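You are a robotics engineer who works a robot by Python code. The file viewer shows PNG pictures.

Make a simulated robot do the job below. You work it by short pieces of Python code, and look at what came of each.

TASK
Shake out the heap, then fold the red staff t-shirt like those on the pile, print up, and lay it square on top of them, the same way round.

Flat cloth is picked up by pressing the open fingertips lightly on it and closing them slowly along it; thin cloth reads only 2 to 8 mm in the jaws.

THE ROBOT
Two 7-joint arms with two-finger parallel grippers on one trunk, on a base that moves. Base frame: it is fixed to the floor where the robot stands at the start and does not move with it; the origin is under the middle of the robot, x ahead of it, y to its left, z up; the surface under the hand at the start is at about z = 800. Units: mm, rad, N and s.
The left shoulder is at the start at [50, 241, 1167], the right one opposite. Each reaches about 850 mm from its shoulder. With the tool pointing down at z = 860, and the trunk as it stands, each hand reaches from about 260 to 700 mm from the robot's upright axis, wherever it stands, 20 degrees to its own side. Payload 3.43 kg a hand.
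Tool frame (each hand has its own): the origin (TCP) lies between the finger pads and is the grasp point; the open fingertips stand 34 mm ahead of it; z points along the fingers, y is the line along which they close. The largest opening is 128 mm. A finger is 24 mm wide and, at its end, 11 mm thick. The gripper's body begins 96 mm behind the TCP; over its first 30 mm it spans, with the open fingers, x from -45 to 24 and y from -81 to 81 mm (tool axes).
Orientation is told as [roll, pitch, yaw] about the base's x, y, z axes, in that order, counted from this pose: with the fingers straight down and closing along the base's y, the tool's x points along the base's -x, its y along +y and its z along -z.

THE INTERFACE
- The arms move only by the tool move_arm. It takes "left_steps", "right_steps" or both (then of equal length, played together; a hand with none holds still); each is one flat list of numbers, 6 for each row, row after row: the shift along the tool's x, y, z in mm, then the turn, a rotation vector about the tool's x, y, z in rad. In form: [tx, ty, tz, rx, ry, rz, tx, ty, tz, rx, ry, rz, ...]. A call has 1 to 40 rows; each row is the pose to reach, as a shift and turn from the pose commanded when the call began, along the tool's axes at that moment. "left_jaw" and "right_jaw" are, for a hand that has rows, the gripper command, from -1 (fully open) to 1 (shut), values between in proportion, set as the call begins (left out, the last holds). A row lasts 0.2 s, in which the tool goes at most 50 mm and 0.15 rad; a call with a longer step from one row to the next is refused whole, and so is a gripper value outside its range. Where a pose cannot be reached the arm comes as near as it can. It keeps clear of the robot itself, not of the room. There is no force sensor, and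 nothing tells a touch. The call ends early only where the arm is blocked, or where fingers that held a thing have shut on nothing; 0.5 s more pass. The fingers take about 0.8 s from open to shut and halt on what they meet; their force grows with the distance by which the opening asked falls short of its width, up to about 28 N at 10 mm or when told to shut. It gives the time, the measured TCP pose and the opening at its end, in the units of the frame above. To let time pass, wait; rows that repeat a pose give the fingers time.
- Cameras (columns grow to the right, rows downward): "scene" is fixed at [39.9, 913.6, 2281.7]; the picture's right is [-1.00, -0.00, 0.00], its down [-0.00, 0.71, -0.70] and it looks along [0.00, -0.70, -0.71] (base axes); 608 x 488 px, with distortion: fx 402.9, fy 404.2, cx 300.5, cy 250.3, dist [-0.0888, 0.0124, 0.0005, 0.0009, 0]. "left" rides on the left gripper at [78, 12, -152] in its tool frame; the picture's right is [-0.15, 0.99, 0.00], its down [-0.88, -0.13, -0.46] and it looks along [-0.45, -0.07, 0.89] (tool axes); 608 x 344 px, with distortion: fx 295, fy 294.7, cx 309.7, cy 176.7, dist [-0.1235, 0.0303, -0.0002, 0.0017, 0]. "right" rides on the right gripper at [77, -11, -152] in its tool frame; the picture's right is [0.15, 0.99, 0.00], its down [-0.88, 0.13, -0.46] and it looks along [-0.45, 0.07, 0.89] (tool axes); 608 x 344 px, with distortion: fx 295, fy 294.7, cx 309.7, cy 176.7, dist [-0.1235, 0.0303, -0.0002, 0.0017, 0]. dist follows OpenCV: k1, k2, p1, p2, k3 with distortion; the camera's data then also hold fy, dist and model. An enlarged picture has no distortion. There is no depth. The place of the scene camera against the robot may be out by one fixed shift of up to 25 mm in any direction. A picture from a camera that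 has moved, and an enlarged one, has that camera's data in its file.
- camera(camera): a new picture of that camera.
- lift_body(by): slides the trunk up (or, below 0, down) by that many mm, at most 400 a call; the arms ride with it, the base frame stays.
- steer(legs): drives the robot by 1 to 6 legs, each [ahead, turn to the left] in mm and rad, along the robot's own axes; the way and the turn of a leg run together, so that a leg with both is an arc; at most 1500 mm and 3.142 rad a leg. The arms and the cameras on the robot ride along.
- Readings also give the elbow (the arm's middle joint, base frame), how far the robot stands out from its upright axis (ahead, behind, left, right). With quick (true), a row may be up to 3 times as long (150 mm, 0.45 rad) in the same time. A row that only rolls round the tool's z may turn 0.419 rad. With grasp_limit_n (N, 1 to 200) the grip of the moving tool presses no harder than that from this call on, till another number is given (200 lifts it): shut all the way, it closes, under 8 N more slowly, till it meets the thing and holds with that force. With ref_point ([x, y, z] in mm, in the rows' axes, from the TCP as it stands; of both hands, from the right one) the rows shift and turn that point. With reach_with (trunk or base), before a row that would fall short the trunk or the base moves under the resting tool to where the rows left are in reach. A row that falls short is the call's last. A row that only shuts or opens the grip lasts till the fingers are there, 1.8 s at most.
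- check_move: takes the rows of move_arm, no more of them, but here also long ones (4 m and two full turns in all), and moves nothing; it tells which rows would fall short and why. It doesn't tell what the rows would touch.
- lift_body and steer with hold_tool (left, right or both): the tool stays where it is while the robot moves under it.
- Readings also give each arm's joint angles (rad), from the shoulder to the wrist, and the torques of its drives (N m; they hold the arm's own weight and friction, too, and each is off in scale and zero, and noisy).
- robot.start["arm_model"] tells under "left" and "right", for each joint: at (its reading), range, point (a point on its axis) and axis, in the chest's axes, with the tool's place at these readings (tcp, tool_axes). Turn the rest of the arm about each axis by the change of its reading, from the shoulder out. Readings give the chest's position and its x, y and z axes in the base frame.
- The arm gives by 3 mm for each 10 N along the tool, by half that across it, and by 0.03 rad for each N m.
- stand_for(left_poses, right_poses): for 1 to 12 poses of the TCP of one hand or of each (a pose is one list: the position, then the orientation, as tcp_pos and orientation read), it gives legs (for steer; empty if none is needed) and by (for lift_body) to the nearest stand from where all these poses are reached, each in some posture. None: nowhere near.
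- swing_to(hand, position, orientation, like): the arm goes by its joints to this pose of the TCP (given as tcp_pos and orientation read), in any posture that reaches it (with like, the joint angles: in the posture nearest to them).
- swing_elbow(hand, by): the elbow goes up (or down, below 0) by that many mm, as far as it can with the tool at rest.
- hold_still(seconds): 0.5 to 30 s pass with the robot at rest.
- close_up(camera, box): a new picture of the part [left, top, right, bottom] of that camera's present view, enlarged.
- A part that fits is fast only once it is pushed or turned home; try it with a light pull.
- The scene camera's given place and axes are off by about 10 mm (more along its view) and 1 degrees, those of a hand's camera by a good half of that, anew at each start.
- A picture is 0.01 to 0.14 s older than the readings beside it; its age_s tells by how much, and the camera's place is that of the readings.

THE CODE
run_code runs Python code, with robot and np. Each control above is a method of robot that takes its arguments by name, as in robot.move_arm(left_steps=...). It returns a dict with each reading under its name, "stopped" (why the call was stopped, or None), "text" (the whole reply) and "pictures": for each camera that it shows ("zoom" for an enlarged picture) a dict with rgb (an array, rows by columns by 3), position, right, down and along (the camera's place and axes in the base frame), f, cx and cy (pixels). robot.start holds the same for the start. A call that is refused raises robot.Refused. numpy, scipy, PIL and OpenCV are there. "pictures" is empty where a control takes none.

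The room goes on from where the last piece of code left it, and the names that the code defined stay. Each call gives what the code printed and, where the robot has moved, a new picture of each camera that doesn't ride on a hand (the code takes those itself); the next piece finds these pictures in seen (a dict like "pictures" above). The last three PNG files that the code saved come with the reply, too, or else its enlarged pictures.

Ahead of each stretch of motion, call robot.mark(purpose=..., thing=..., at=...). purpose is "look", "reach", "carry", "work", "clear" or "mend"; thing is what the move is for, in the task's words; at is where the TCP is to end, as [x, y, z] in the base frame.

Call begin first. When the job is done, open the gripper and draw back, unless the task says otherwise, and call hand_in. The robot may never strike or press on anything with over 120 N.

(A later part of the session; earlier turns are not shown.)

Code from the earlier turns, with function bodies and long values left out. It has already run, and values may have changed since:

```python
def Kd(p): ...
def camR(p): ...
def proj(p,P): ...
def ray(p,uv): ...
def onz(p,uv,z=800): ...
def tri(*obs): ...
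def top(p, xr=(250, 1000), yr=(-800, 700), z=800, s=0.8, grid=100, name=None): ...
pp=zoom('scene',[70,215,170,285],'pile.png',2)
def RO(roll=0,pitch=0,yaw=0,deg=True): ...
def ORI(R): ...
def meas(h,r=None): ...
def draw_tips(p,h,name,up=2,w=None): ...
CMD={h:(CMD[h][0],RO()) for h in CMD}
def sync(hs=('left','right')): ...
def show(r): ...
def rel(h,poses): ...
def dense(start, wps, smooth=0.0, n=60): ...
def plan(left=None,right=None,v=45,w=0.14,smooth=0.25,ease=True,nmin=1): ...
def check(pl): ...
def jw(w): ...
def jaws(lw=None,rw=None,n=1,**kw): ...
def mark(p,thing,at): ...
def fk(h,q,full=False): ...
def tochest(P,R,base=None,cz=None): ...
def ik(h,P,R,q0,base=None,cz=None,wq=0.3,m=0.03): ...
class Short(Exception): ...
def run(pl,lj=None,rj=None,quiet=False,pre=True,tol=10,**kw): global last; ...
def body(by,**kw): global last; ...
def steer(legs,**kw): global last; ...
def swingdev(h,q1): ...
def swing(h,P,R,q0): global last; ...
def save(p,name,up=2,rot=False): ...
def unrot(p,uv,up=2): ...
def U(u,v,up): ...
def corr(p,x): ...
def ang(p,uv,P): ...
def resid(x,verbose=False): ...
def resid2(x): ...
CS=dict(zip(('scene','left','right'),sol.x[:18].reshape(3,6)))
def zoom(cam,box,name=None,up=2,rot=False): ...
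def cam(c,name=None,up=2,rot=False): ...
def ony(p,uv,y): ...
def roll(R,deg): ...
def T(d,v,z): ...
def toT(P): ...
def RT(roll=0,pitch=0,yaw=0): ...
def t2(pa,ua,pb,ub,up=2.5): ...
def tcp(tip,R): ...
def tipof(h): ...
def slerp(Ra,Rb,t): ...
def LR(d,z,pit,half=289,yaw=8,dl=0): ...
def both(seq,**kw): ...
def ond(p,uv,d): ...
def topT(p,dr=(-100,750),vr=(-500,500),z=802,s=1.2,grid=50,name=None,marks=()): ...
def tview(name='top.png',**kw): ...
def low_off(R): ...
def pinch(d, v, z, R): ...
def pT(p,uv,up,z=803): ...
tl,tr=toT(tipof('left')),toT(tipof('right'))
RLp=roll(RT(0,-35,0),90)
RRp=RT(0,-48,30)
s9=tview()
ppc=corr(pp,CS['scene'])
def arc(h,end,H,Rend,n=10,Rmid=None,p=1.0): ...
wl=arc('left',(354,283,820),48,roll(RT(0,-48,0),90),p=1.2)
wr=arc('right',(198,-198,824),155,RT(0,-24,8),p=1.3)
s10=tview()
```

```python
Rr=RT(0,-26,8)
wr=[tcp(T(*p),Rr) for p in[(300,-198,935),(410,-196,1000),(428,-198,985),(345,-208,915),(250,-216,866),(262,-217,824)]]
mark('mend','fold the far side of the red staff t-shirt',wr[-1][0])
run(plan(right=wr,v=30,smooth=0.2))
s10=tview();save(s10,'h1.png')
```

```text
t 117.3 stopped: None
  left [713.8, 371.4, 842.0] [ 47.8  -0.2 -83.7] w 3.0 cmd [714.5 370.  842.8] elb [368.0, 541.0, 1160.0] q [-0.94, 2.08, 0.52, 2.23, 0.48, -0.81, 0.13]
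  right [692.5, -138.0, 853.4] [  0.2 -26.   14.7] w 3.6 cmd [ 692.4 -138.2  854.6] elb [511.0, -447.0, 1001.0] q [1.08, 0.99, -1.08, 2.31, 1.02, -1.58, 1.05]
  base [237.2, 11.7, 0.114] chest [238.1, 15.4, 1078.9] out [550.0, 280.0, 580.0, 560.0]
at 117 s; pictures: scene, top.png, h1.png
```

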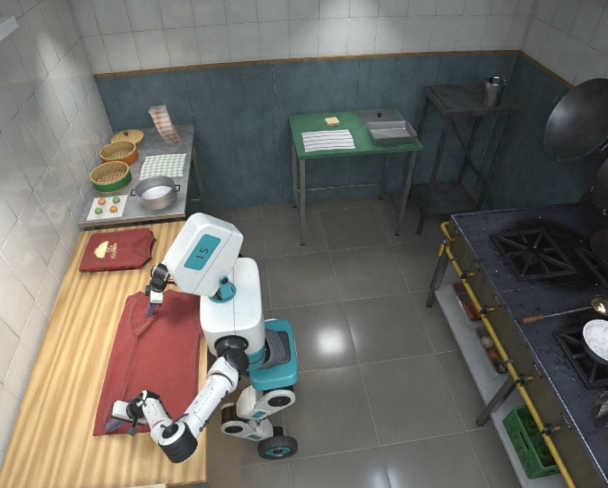

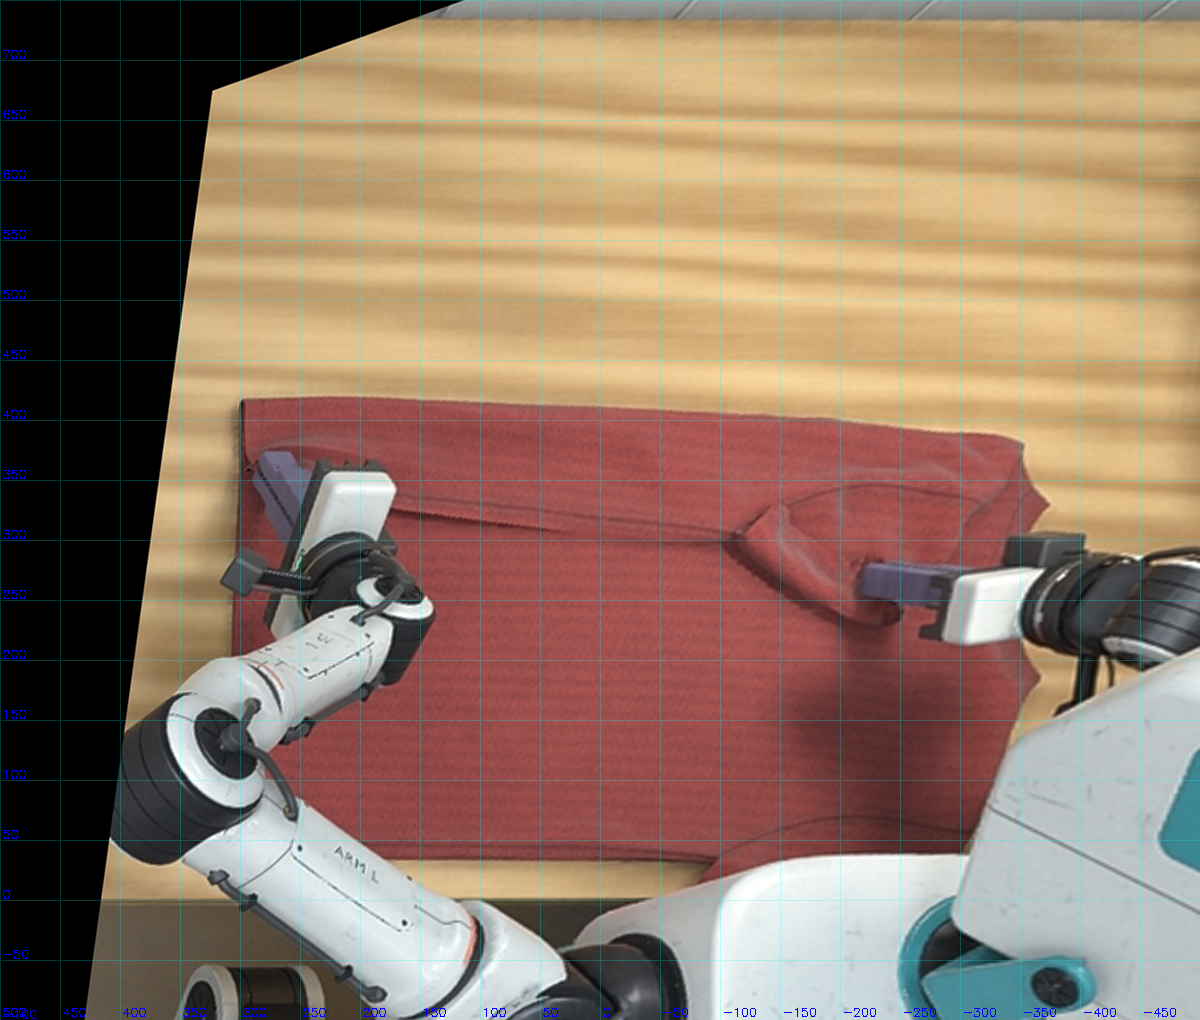

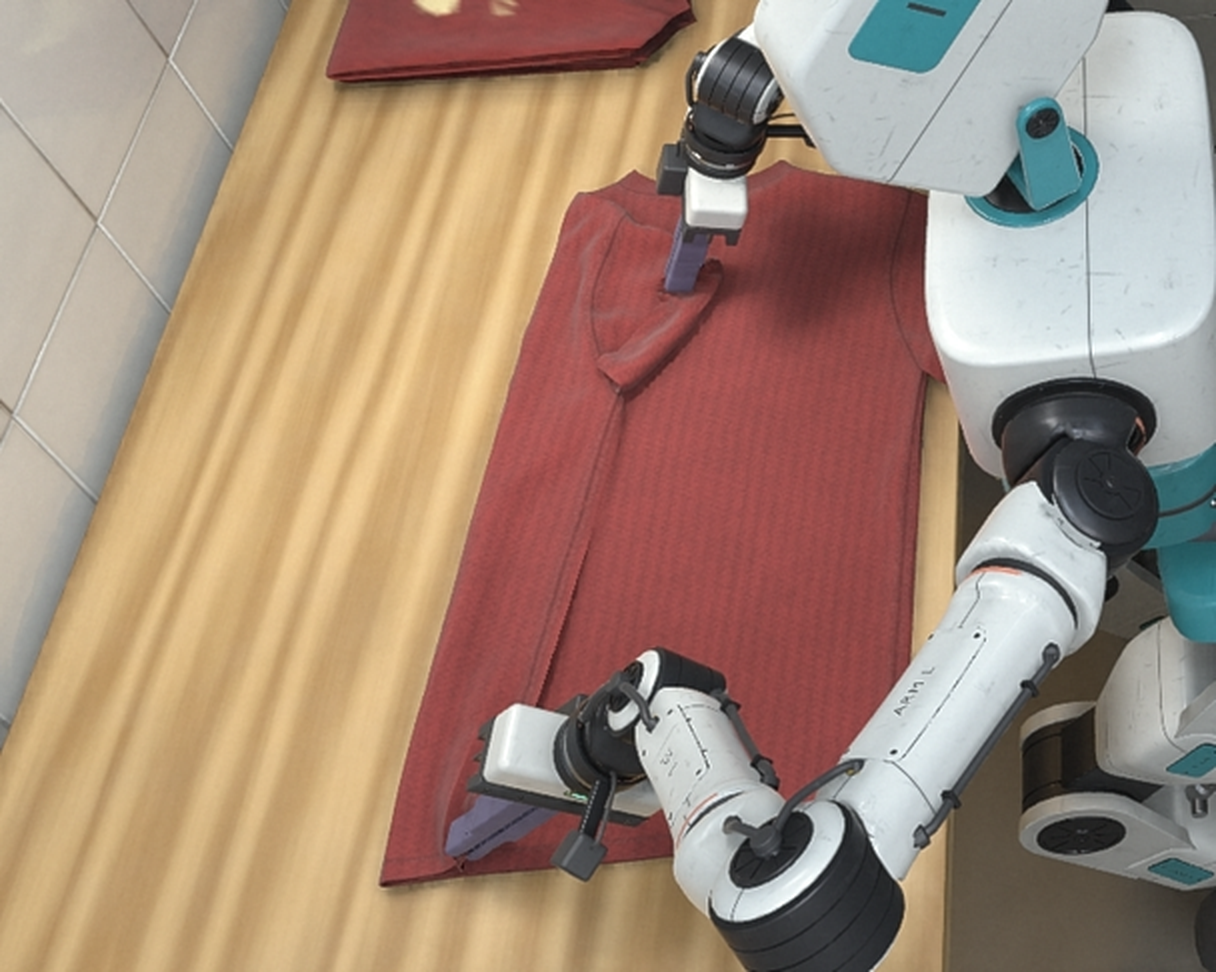

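```python
zoom('scene',[122,292,172,342],'h1.png',2)
zoom('right',[120,20,520,280],'h2.png',2)
```

```text
at 117 s; pictures: h1.png, h2.png
```

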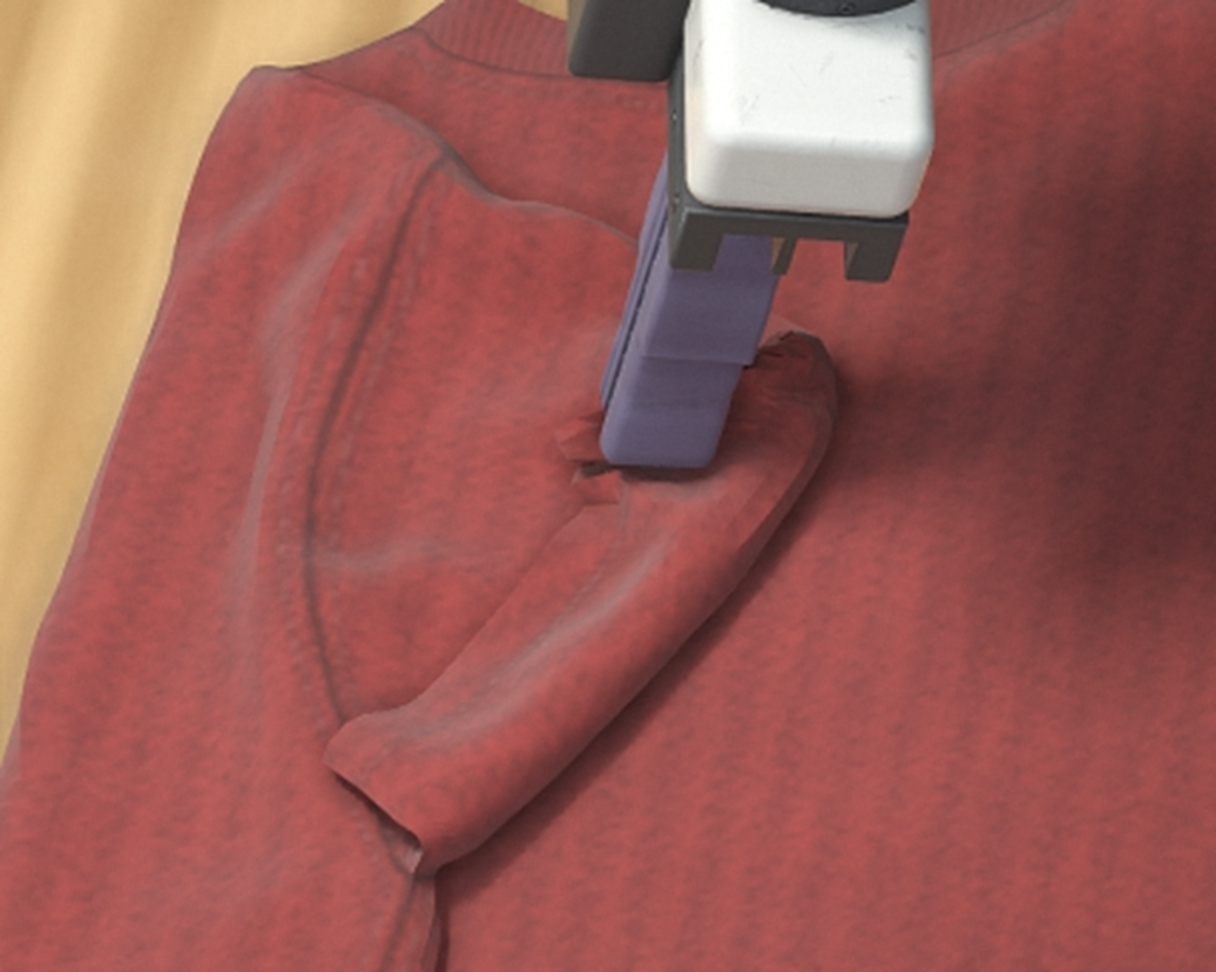

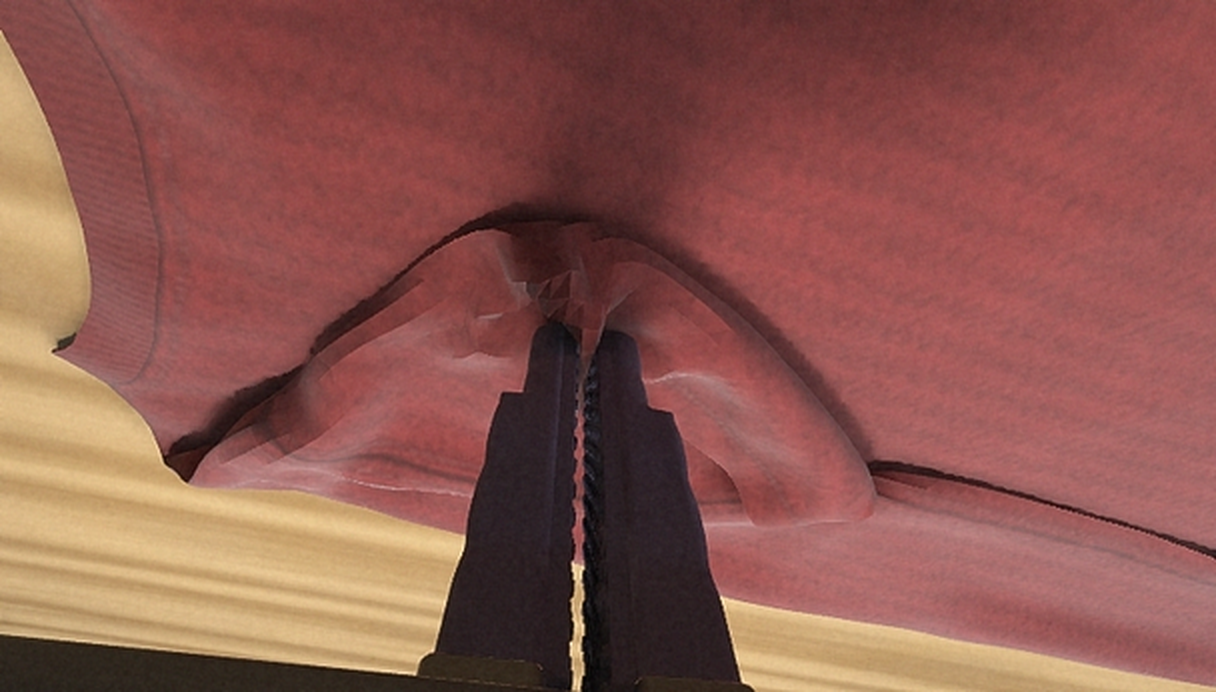

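```python
mark('work','fold the far side of the red staff t-shirt',tcp(T(234,-212,830),Rr)[0])
run(plan(right=[tcp(T(234,-212,832),Rr)],v=20),quiet=True)
mark('clear','red staff t-shirt',T(200,-250,930))
jaws(lw=30,rw=30,quiet=True)
RL=CMD['left'][1]
run(plan(left=[tcp(T(325,285,832),RL),tcp(T(265,300,900),roll(RT(0,-15,0),90))],right=[tcp(T(205,-214,840),RT(0,-20,10)),tcp(T(190,-260,905),RT(0,-5,25))],v=35))
s11=tview();save(s11,'h1.png')
```

```text
t 120.7 stopped: None
  left [639.4, 379.8, 932.2] [ 15.2   0.1 -83.6] w 30.0 cmd [640.5 378.4 932.8] elb [327.0, 513.0, 1247.0] q [-0.43, 2.22, 0.44, 2.07, 1.87, -1.04, -0.81]
  right [637.4, -186.6, 938.6] [ 0.3 -5.  31.7] w 29.7 cmd [ 637.8 -187.1  938.9] elb [514.0, -457.0, 1062.0] q [1.41, 1.05, -1.03, 2.17, 1.68, -1.87, 0.68]
  base [237.2, 11.6, 0.114] chest [238.0, 15.5, 1079.4] out [480.0, 280.0, 560.0, 570.0]
at 121 s; pictures: scene, top.png, h1.png
```

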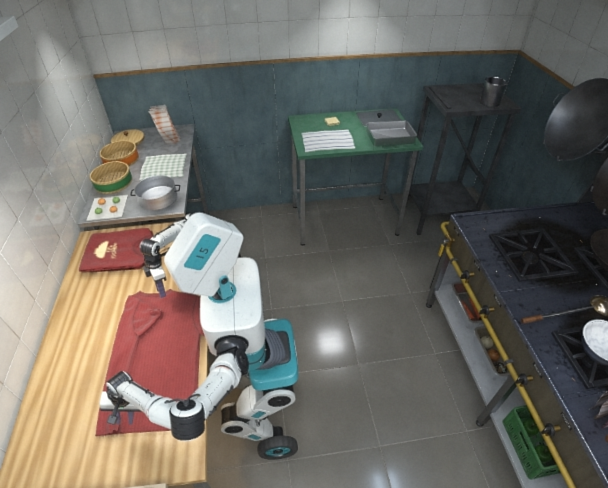

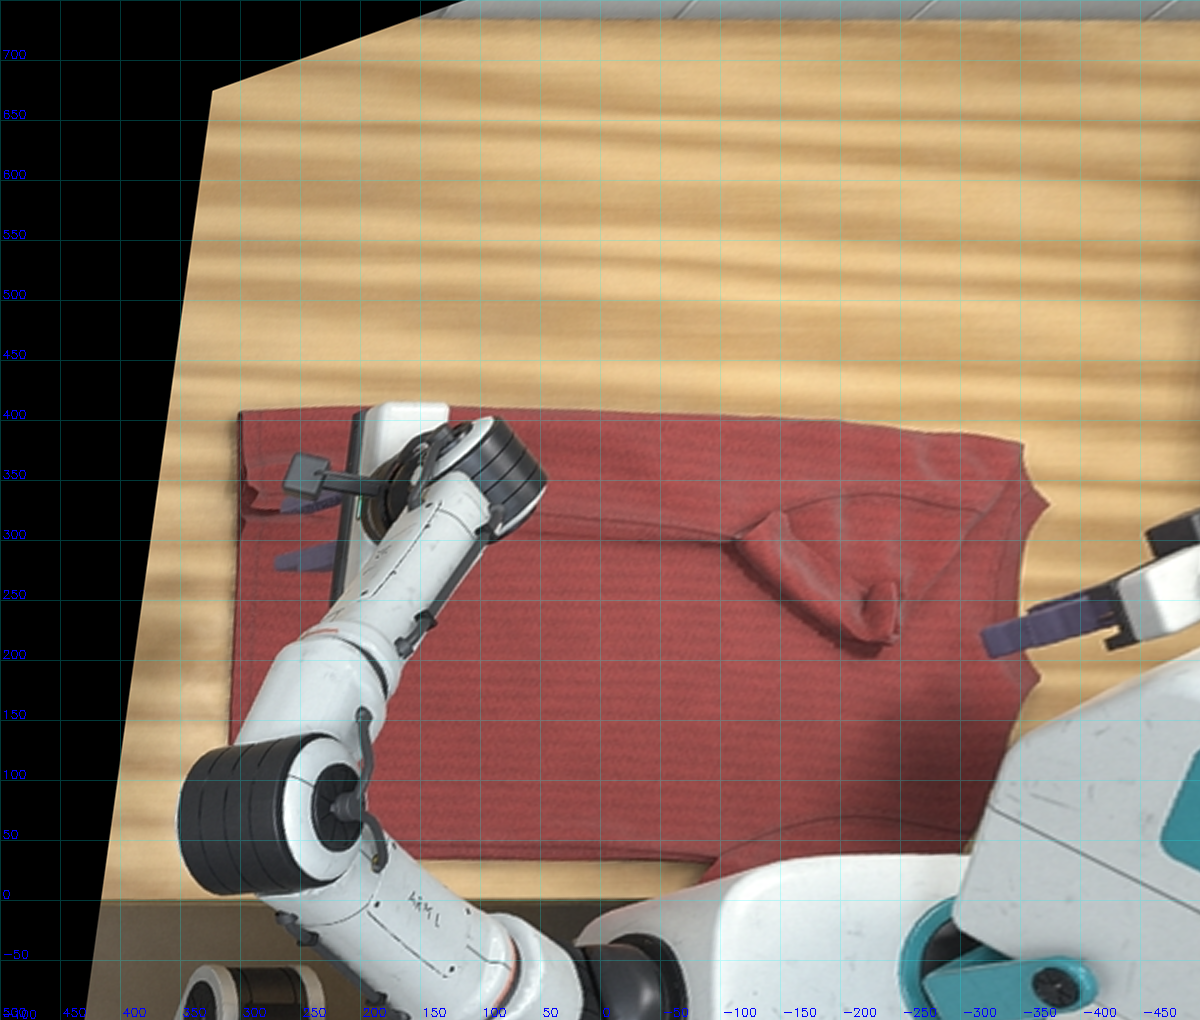

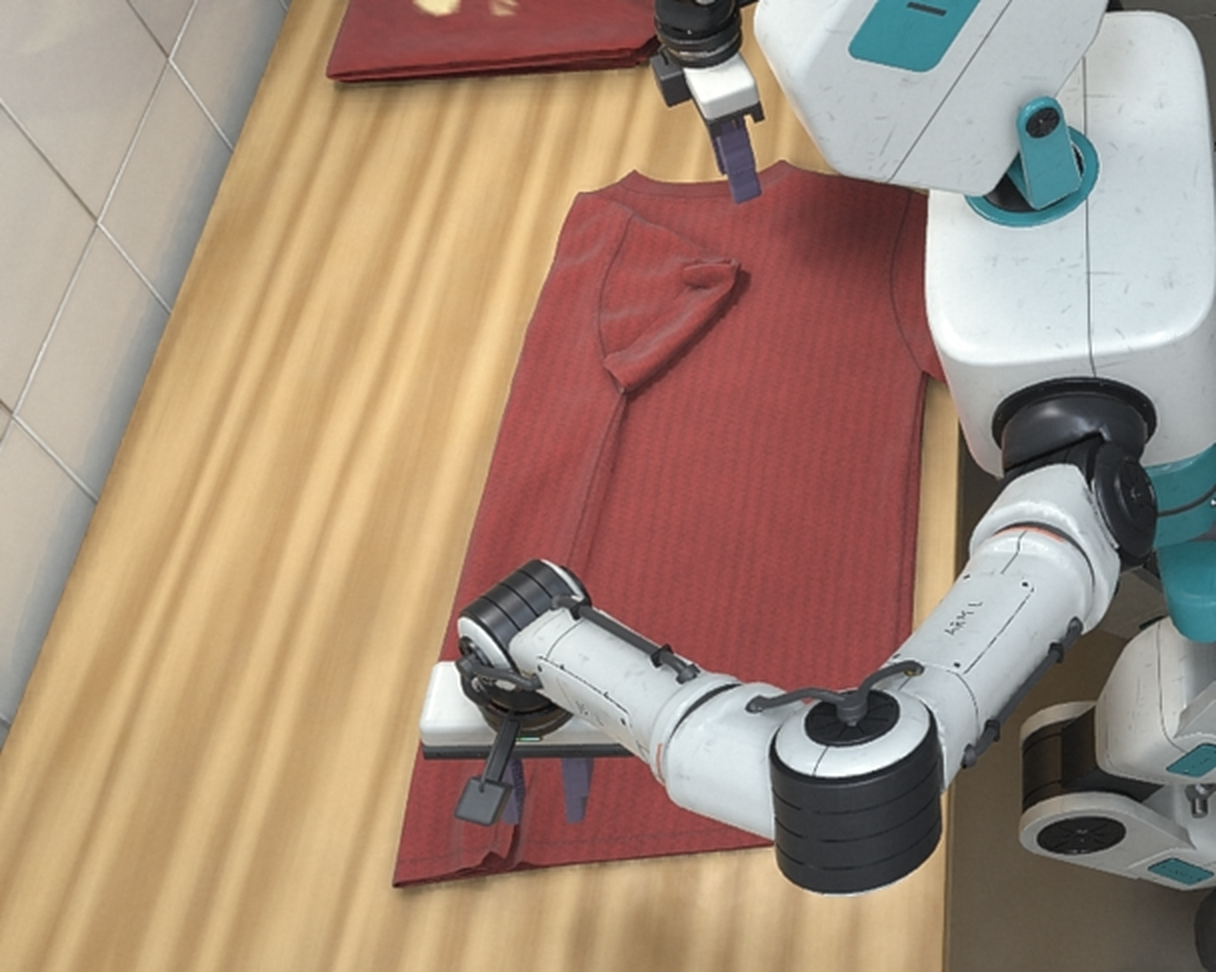

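```python
zoom('left',[200,40,520,260],'h1.png',2)
cam('right','h2.png')
zoom('scene',[88,412,128,442],'h3.png',1.6)
```

```text
at 121 s; pictures: h1.png, h2.png, h3.png
```

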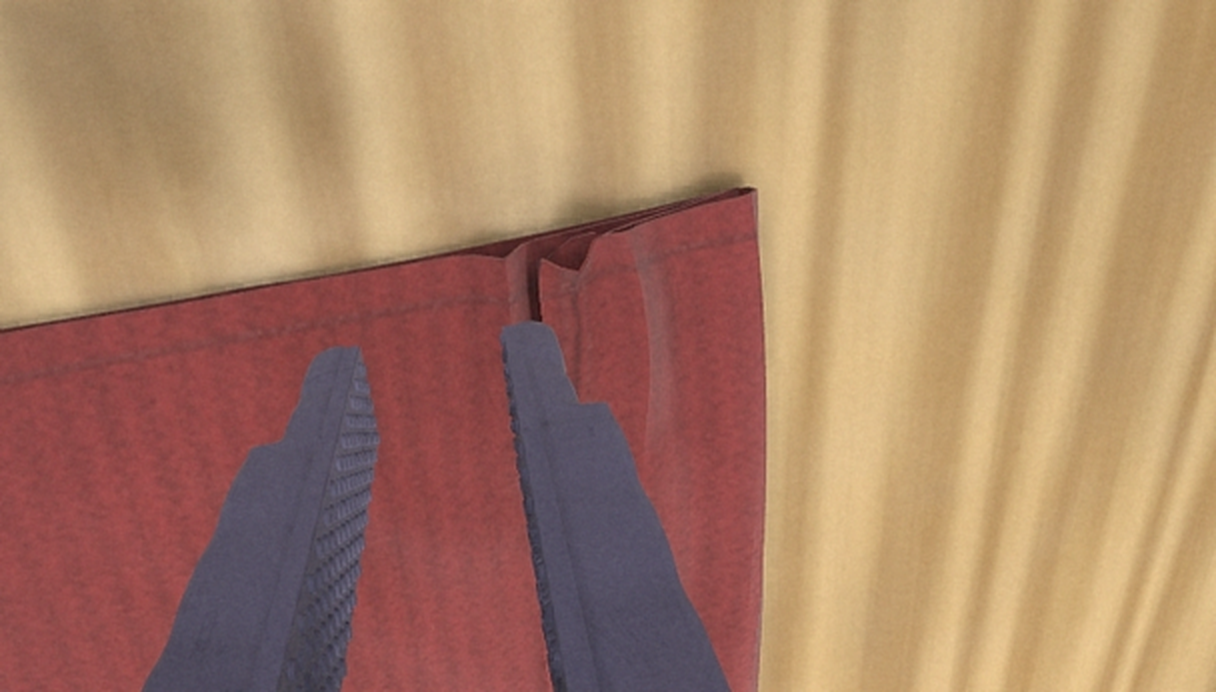

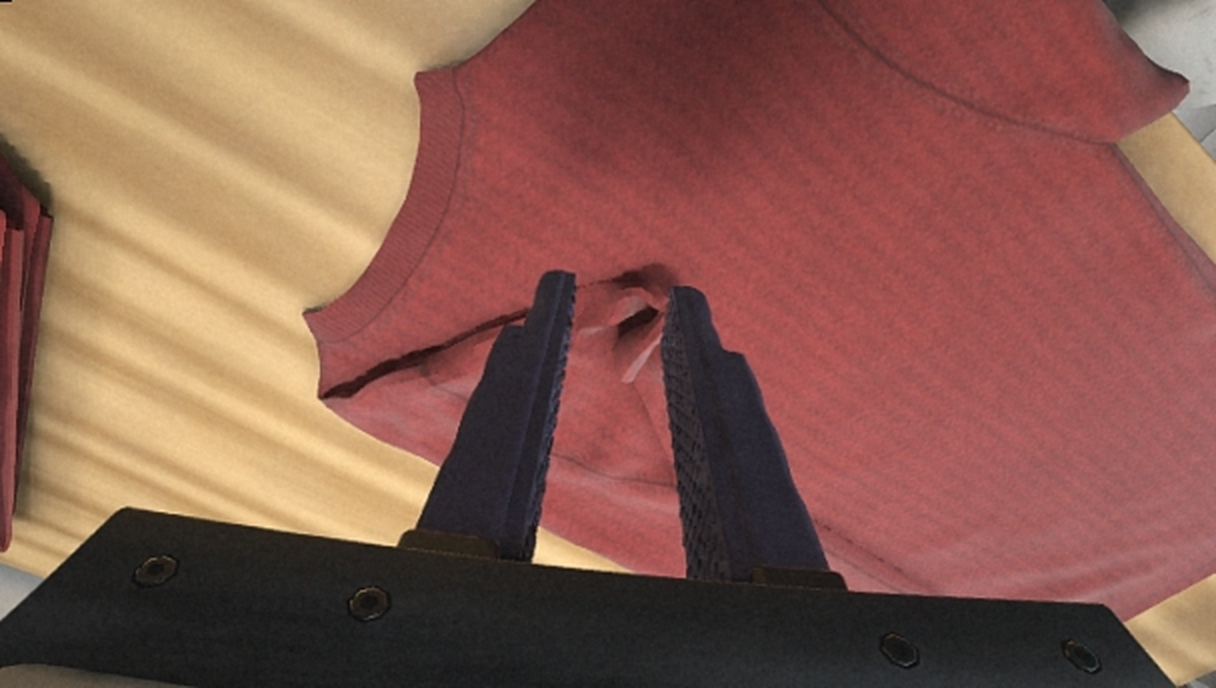

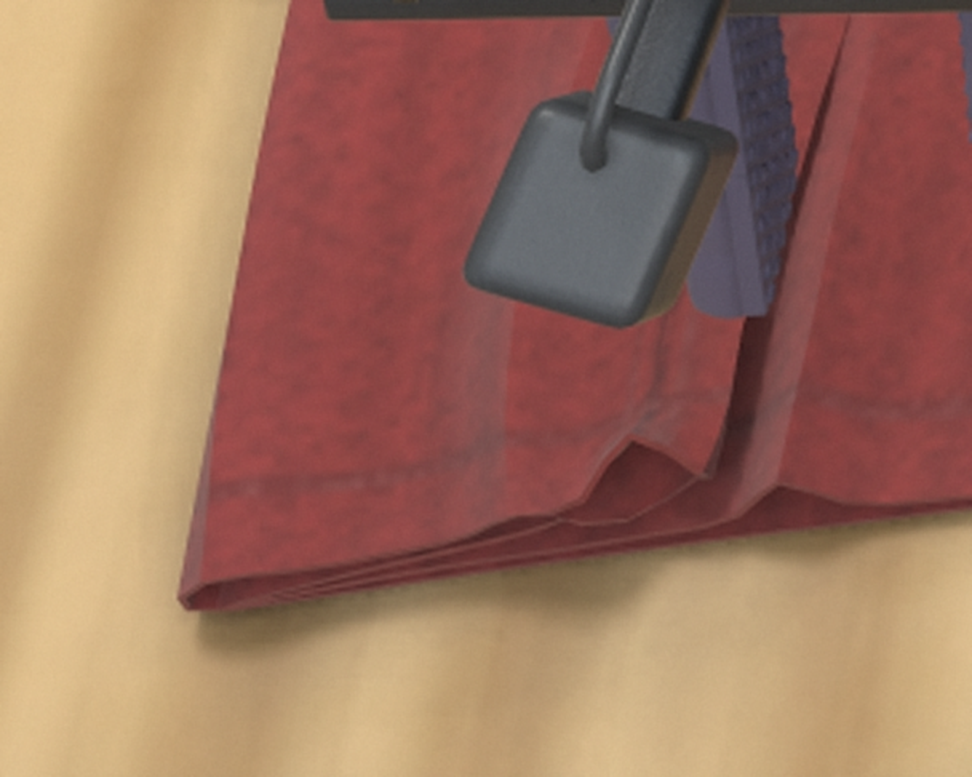

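```python
mark('reach','near hem corner and sleeve of the red staff t-shirt',T(58,297,900))
body(147,hold_tool='both')
RLn=RT(0,0,-90)
for z in(870,900,940):
  for q0 in([0.82,1.34,-1.49,2.41,0.95,-1.28,-0.41],[0.3,1.3,-0.8,2.41,0.95,-1.28,-0.41],[0.,1.45,-0.5,2.41,0.95,-1.28,-0.41]):
    P=tcp(T(62,297,z),RLn)[0];q,e=ik('left',P,RLn,q0);print(z,q.round(2).tolist(),round(e,1),np.round(swingdev('left',q)[:2]))
```

```text
t 123.5 stopped: None
  left [639.8, 380.0, 931.0] [ 15.2   0.2 -83.5] w 30.0 cmd [639.8 380.  931. ] elb [396.0, 509.0, 1355.0] q [-0.82, 2.28, 0.35, 2.08, 1.45, -0.7, -0.5]
  right [637.7, -186.7, 937.1] [ 0.2 -5.  31.7] w 29.7 cmd [ 637.7 -186.7  937.1] elb [489.0, -468.0, 1161.0] q [1.09, 1.1, -1.23, 2.21, 1.3, -1.55, 0.63]
  base [237.2, 11.7, 0.114] chest [238.1, 15.5, 1226.6] out [480.0, 280.0, 550.0, 580.0]
870 [2.1, 1.47, -2.54, 2.48, 1.27, -1.27, -0.54] 5.6 [173.  11.]
870 [-0.16, 1.27, -0.14, 2.48, 1.17, -1.63, -0.67] 5.6 [74.  1.]
870 [-0.19, 1.14, -0.06, 2.48, 1.12, -1.75, -0.73] 5.6 [76.  1.]
900 [2.25, 1.49, -2.54, 2.48, 1.41, -1.37, -0.59] 11.8 [172.  15.]
900 [-0.09, 1.16, -0.03, 2.48, 1.26, -1.84, -0.7] 11.8 [72.  3.]
900 [-0.09, 1.01, 0.03, 2.48, 1.2, -1.98, -0.76] 11.8 [78.  4.]
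940 [2.44, 1.51, -2.54, 2.48, 1.58, -1.49, -0.62] 16.1 [168.   0.]
940 [0.08, 1.14, 0.0, 2.48, 1.43, -1.98, -0.66] 16.1 [70.  0.]
940 [0.08, 1.14, 0.0, 2.48, 1.43, -1.98, -0.66] 16.1 [70.  0.]
at 123 s; pictures: scene
```

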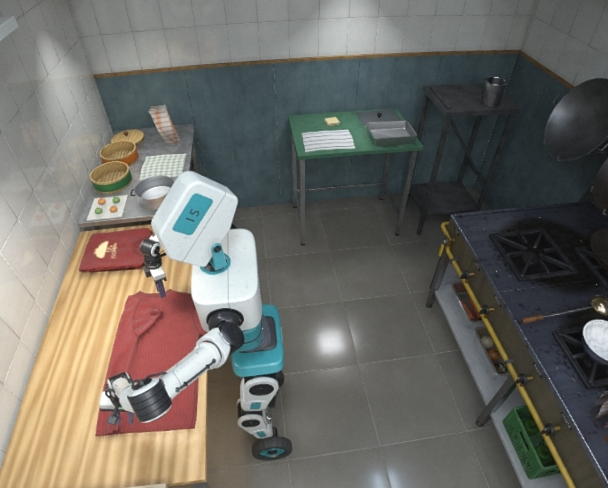

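```python
P=tcp(T(90,315,885),RLn)[0]
swing('left',P,RLn,[0.5,1.3,-0.85,2.4,1.2,-1.5,-0.6])
RRn=RT(0,16,0)
run(plan(left=[tcp(T(66,302,845),RLn)],right=[tcp(T(40,-272,875),RRn)]),lj=jw(46),rj=jw(50))
l12=cam('left','h1.png');r12=cam('right','h2.png')
```

```text
swing [0.52, 1.51, -0.81, 2.42, 1.32, -1.42, -0.66] 0.0 (np.float64(102.92052489753542), np.float64(0.18988543905584265))
t 126.5 stopped: None
  left [473.4, 374.1, 918.9] [  0.2  -0.2 -83.4] w 30.0 cmd [639.8 380.  931. ] elb [249.0, 570.0, 1203.0] q [0.39, 1.51, -0.68, 2.42, 1.32, -1.42, -0.67]
  right [637.7, -186.6, 937.9] [ 0.2 -5.  31.7] w 29.7 cmd [ 637.7 -186.7  937.1] elb [489.0, -468.0, 1160.0] q [1.1, 1.1, -1.22, 2.21, 1.31, -1.56, 0.63]
  base [237.2, 11.7, 0.114] chest [238.1, 15.5, 1225.7] out [420.0, 280.0, 610.0, 580.0]
t 128.1 stopped: None
  left [450.9, 358.3, 879.2] [  0.2  -0.2 -83.4] w 45.9 cmd [451.4 358.1 879. ] elb [250.0, 570.0, 1194.0] q [0.39, 1.49, -0.87, 2.46, 1.13, -1.33, -0.58]
  right [502.2, -213.5, 908.7] [-0.3 15.8  6.3] w 49.5 cmd [ 502.  -213.9  907.7] elb [458.0, -485.0, 1155.0] q [0.95, 1.2, -1.27, 2.37, 1.47, -1.65, 1.16]
  base [237.2, 11.7, 0.114] chest [238.1, 15.5, 1226.2] out [350.0, 280.0, 610.0, 580.0]
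at 128 s; pictures: scene, h1.png, h2.png
```

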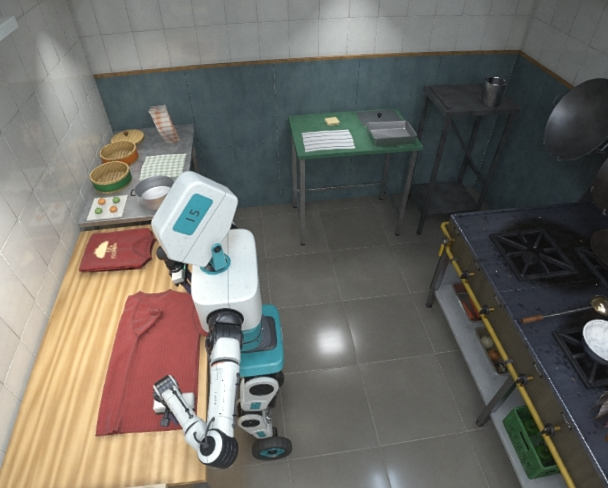

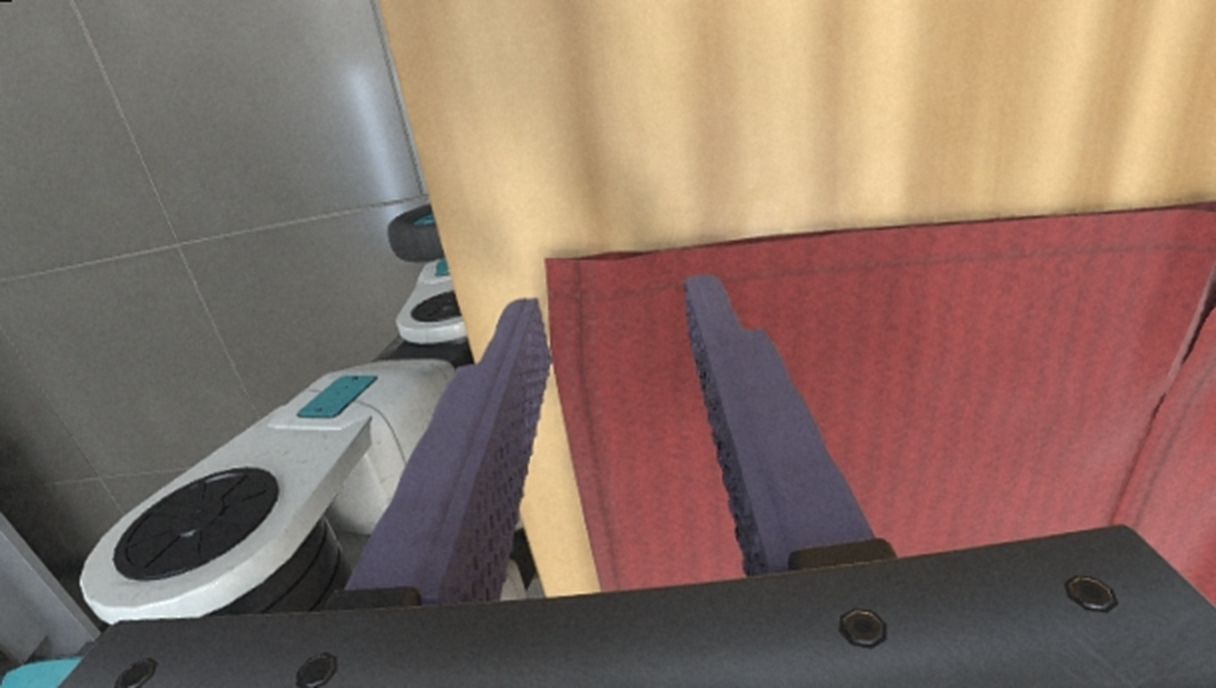

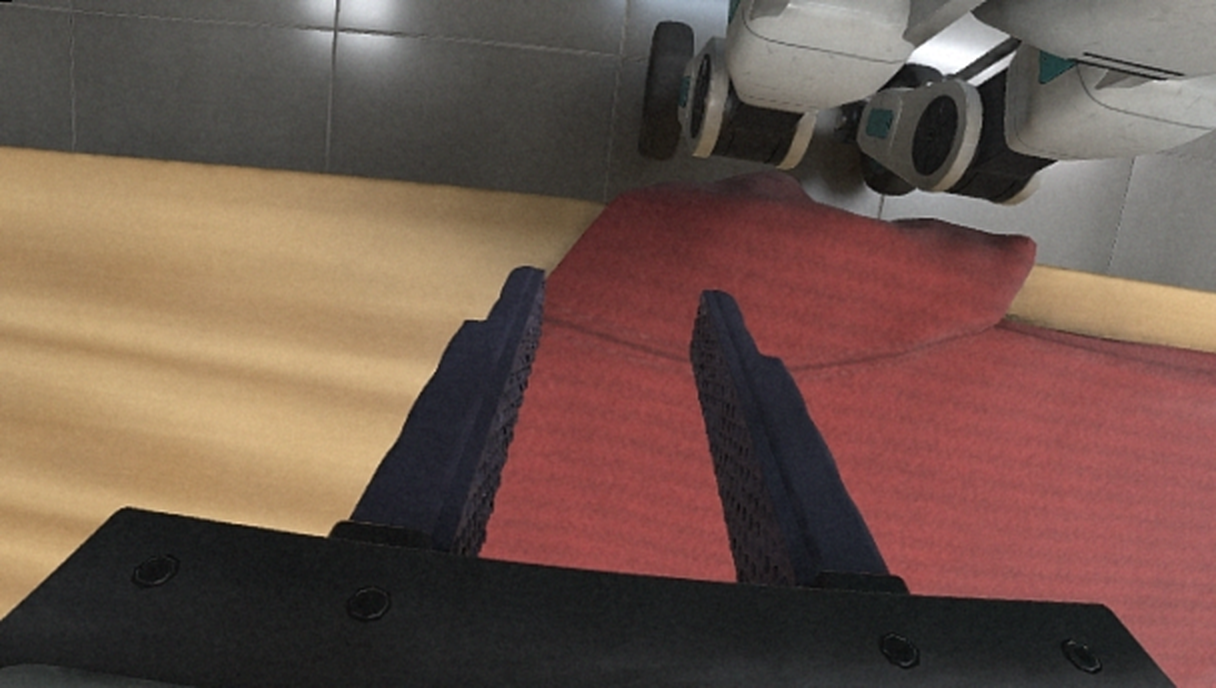

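```python
print('left',[pT(l12,uv,2) for uv in[(546,259),(552,370),(600,590),(700,245),(1210,203)]],'edge',[pT(l12,uv,2,799.5) for uv in[(400,60),(440,250)]])
print('right',[pT(r12,uv,2) for uv in[(608,204),(552,278),(545,315),(1003,320),(1033,240),(780,173)]],'edge',[pT(r12,uv,2,799.5) for uv in[(400,180),(590,201)]])
r13=zoom('right',[250,70,540,200],'h1.png',2.4)
s12=tview()
```

```text
left [array([ 41.1, 313.9]), array([ 34.1, 266.1]), array([ 32.8, 132.1]), array([100. , 310.9]), array([310.4, 302.3])] edge [array([  3.7, 392.1]), array([  0.2, 322.9])]
right [array([   2.1, -279. ]), array([  37.4, -300. ]), array([  54.3, -301.4]), array([ 30., -83.]), array([ -9.8, -76.5]), array([ -21.2, -205.3])] edge [array([   1.8, -372.5]), array([   1.6, -287.1])]
at 128 s; pictures: h1.png, top.png
```

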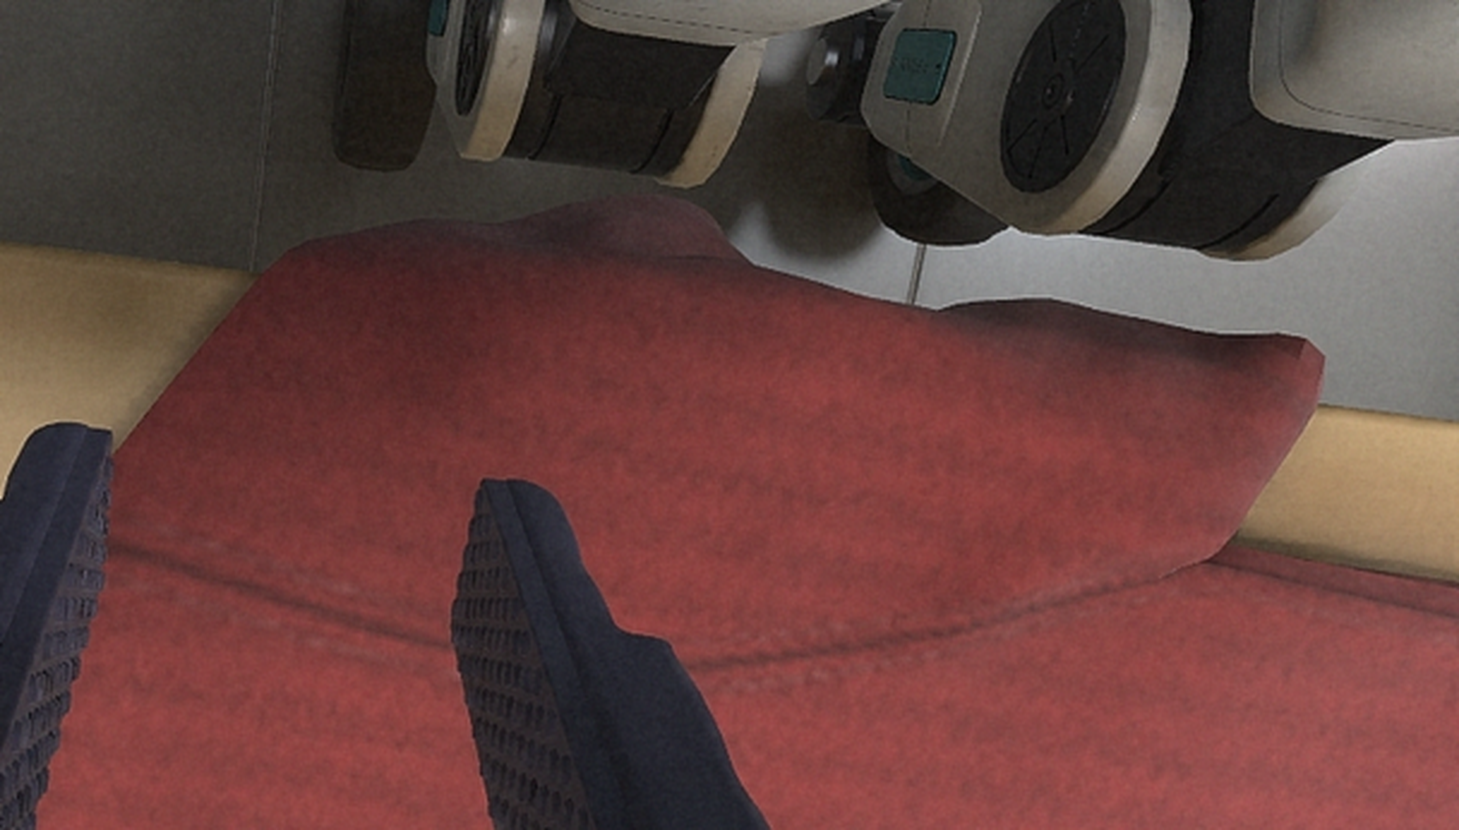

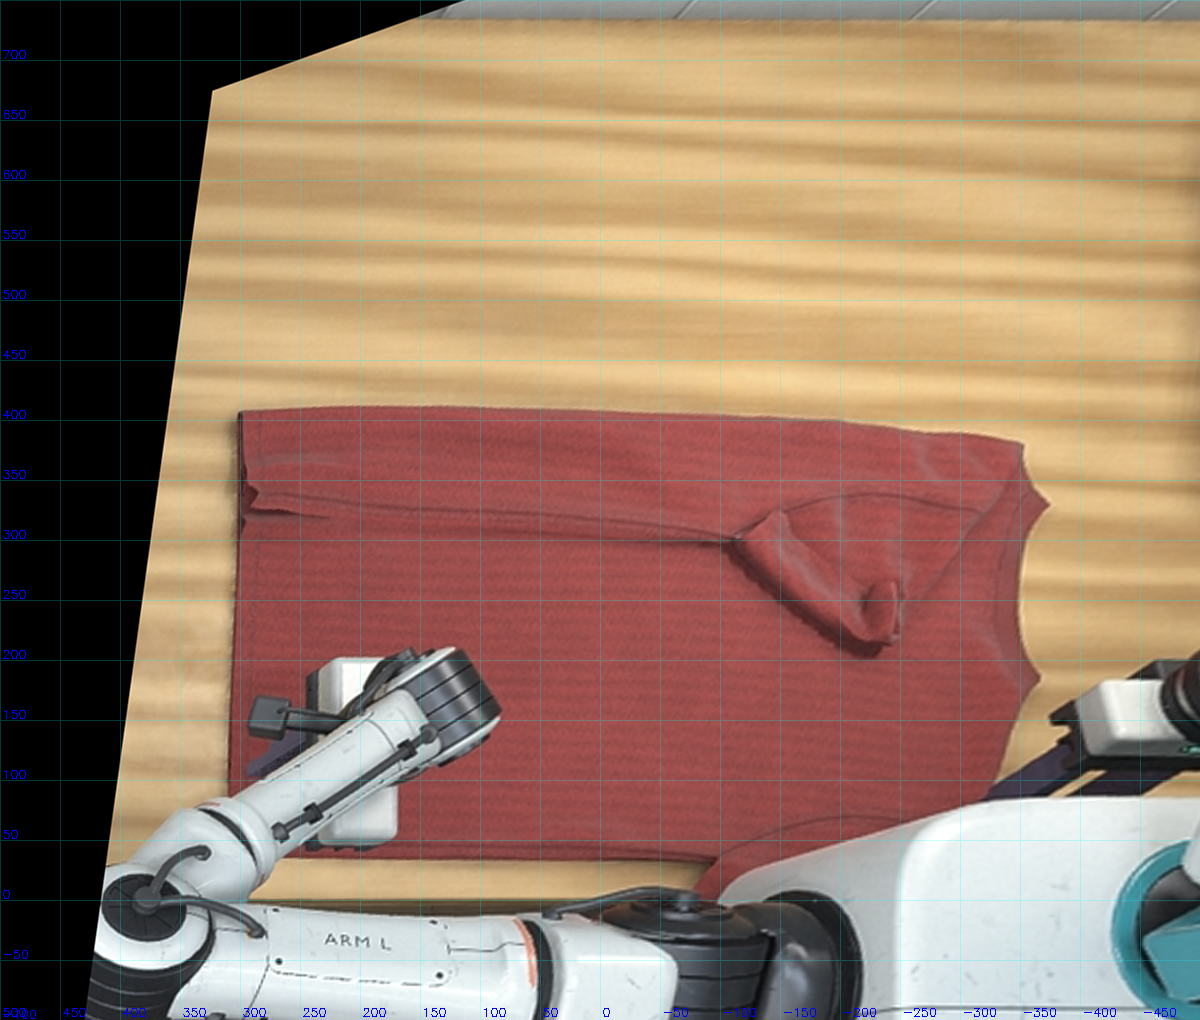

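```python
gl=pinch(55,298,800,RLn);gr=pinch(15,-267,800,RRn)
mark('reach','near hem corner and sleeve of the red staff t-shirt',gl[0])
run(plan(left=[(gl[0]+[0,0,14],RLn),gl],right=[(gr[0]+[0,0,14],RRn),gr],v=25,smooth=0),quiet=True)
jaws(lw=0,rw=0,grasp_limit_n=7)
zoom('left',[190,70,450,250],'h1.png',1.6);zoom('right',[170,70,430,250],'h2.png',1.6)
s12=tview()
print(toT(tipof('left')),toT(tipof('right')))
```

```text
t 134.3 stopped: None
  left [441.7, 352.4, 836.4] [  0.6   0.  -83.6] w 4.2 cmd [440.9 352.9 834. ] elb [253.0, 566.0, 1171.0] q [0.3, 1.42, -0.95, 2.42, 0.96, -1.27, -0.55]
  right [464.9, -212.6, 838.0] [ 0.1 16.1  6.9] w 3.9 cmd [ 465.2 -213.2  836. ] elb [446.0, -485.0, 1135.0] q [0.79, 1.19, -1.43, 2.36, 1.21, -1.48, 1.18]
  base [237.2, 11.7, 0.114] chest [237.9, 15.3, 1226.7] out [320.0, 280.0, 610.0, 580.0]
[ 55. 298. 800.] [   3.5 -267.   803.3]
at 134 s; pictures: scene, h1.png, h2.png, top.png
```

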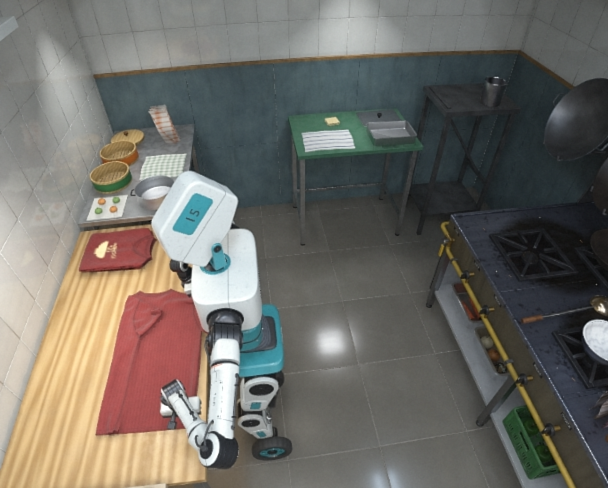

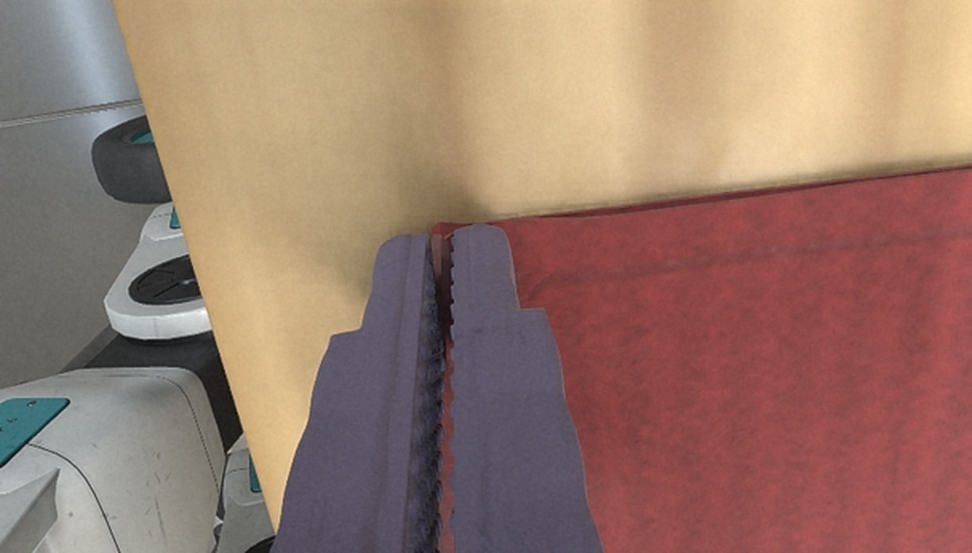

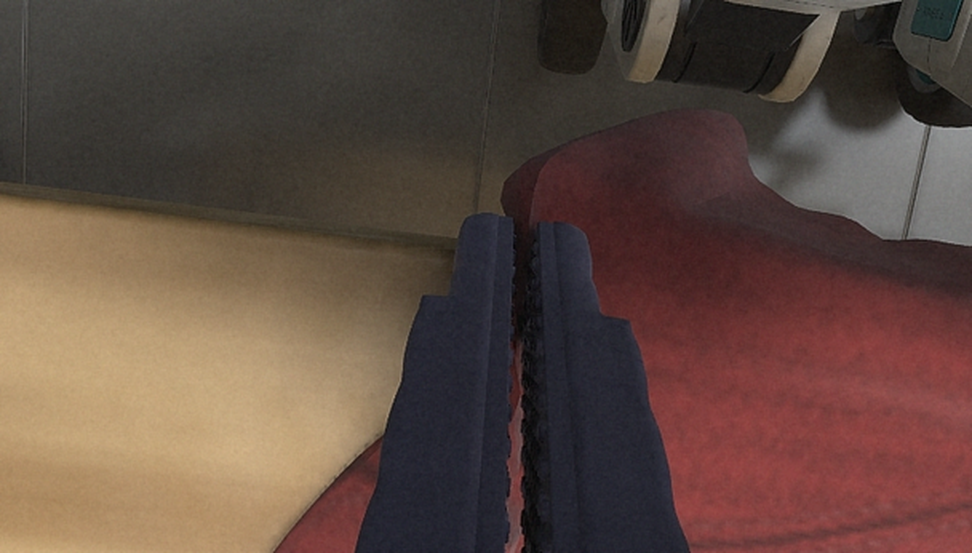

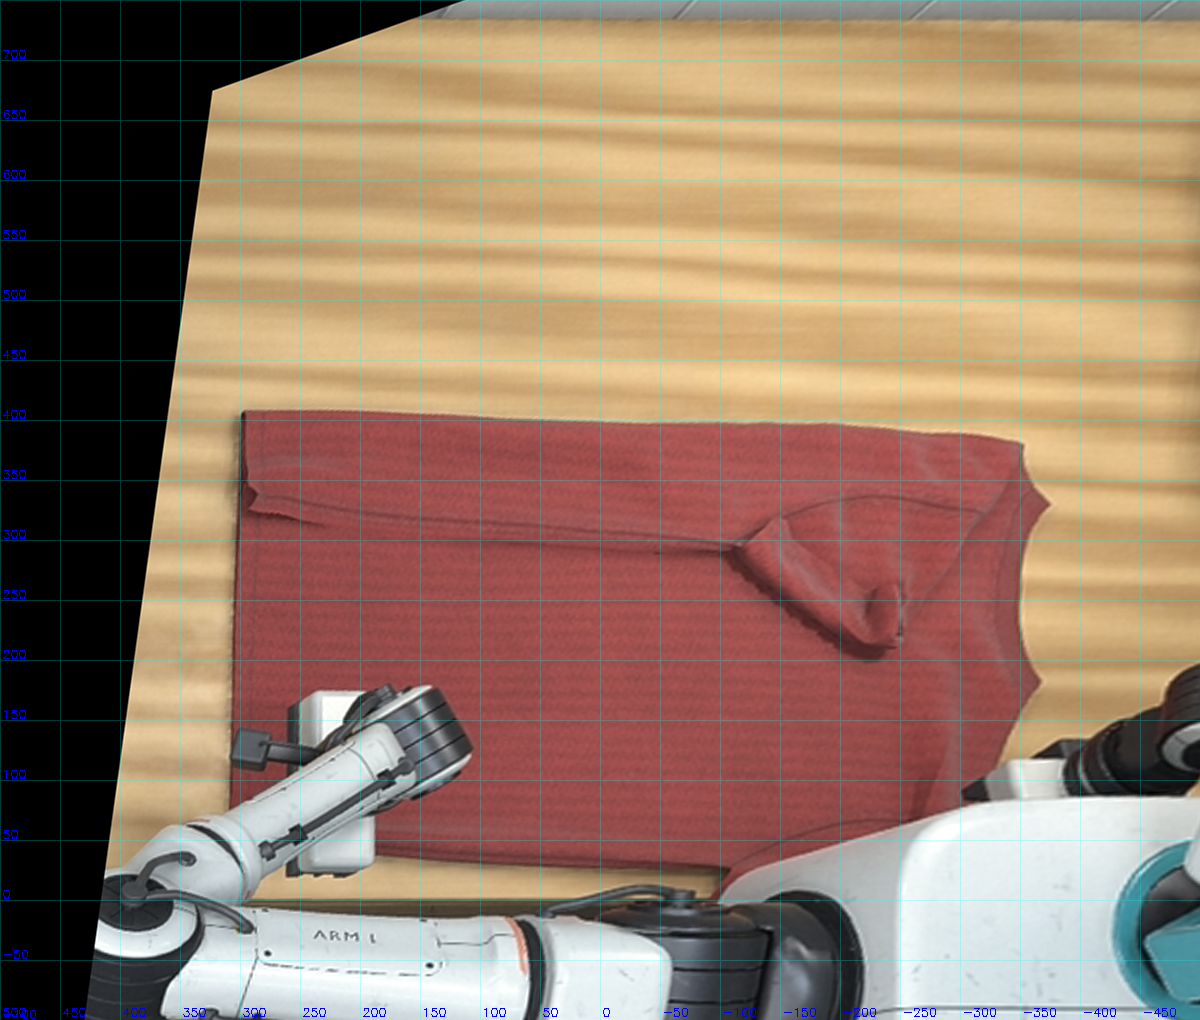

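```python
wl=arc('left',(217,293,822),52,roll(RT(0,40,0),90),p=1.2,Rmid=roll(RT(0,26,0),90))
wr=arc('right',(189,-270,826),64,RT(0,22,0),p=1.2)
mark('work','fold the near side of the red staff t-shirt',wr[-1][0])
run(plan(left=wl,right=wr,v=24),lj=1,rj=1,grasp_limit_n=200)
s13=tview();save(s13,'h1.png');cam('right','h2.png')
```

```text
t 137.3 stopped: None
  left [624.1, 370.1, 847.7] [-39.7   0.2 -83.1] w 3.6 cmd [624.1 369.4 848. ] elb [493.0, 438.0, 1124.0] q [1.18, 0.56, -1.5, 0.91, 1.64, -1.91, -1.2]
  right [653.1, -194.2, 858.4] [ 0.  21.5  6.6] w 3.3 cmd [ 653.1 -194.1  857.5] elb [539.0, -405.0, 1117.0] q [1.05, 0.81, -1.31, 1.62, 1.48, -1.73, 0.79]
  base [237.2, 11.7, 0.114] chest [238.0, 15.6, 1226.2] out [630.0, 280.0, 450.0, 520.0]
at 137 s; pictures: scene, top.png, h1.png, h2.png
```

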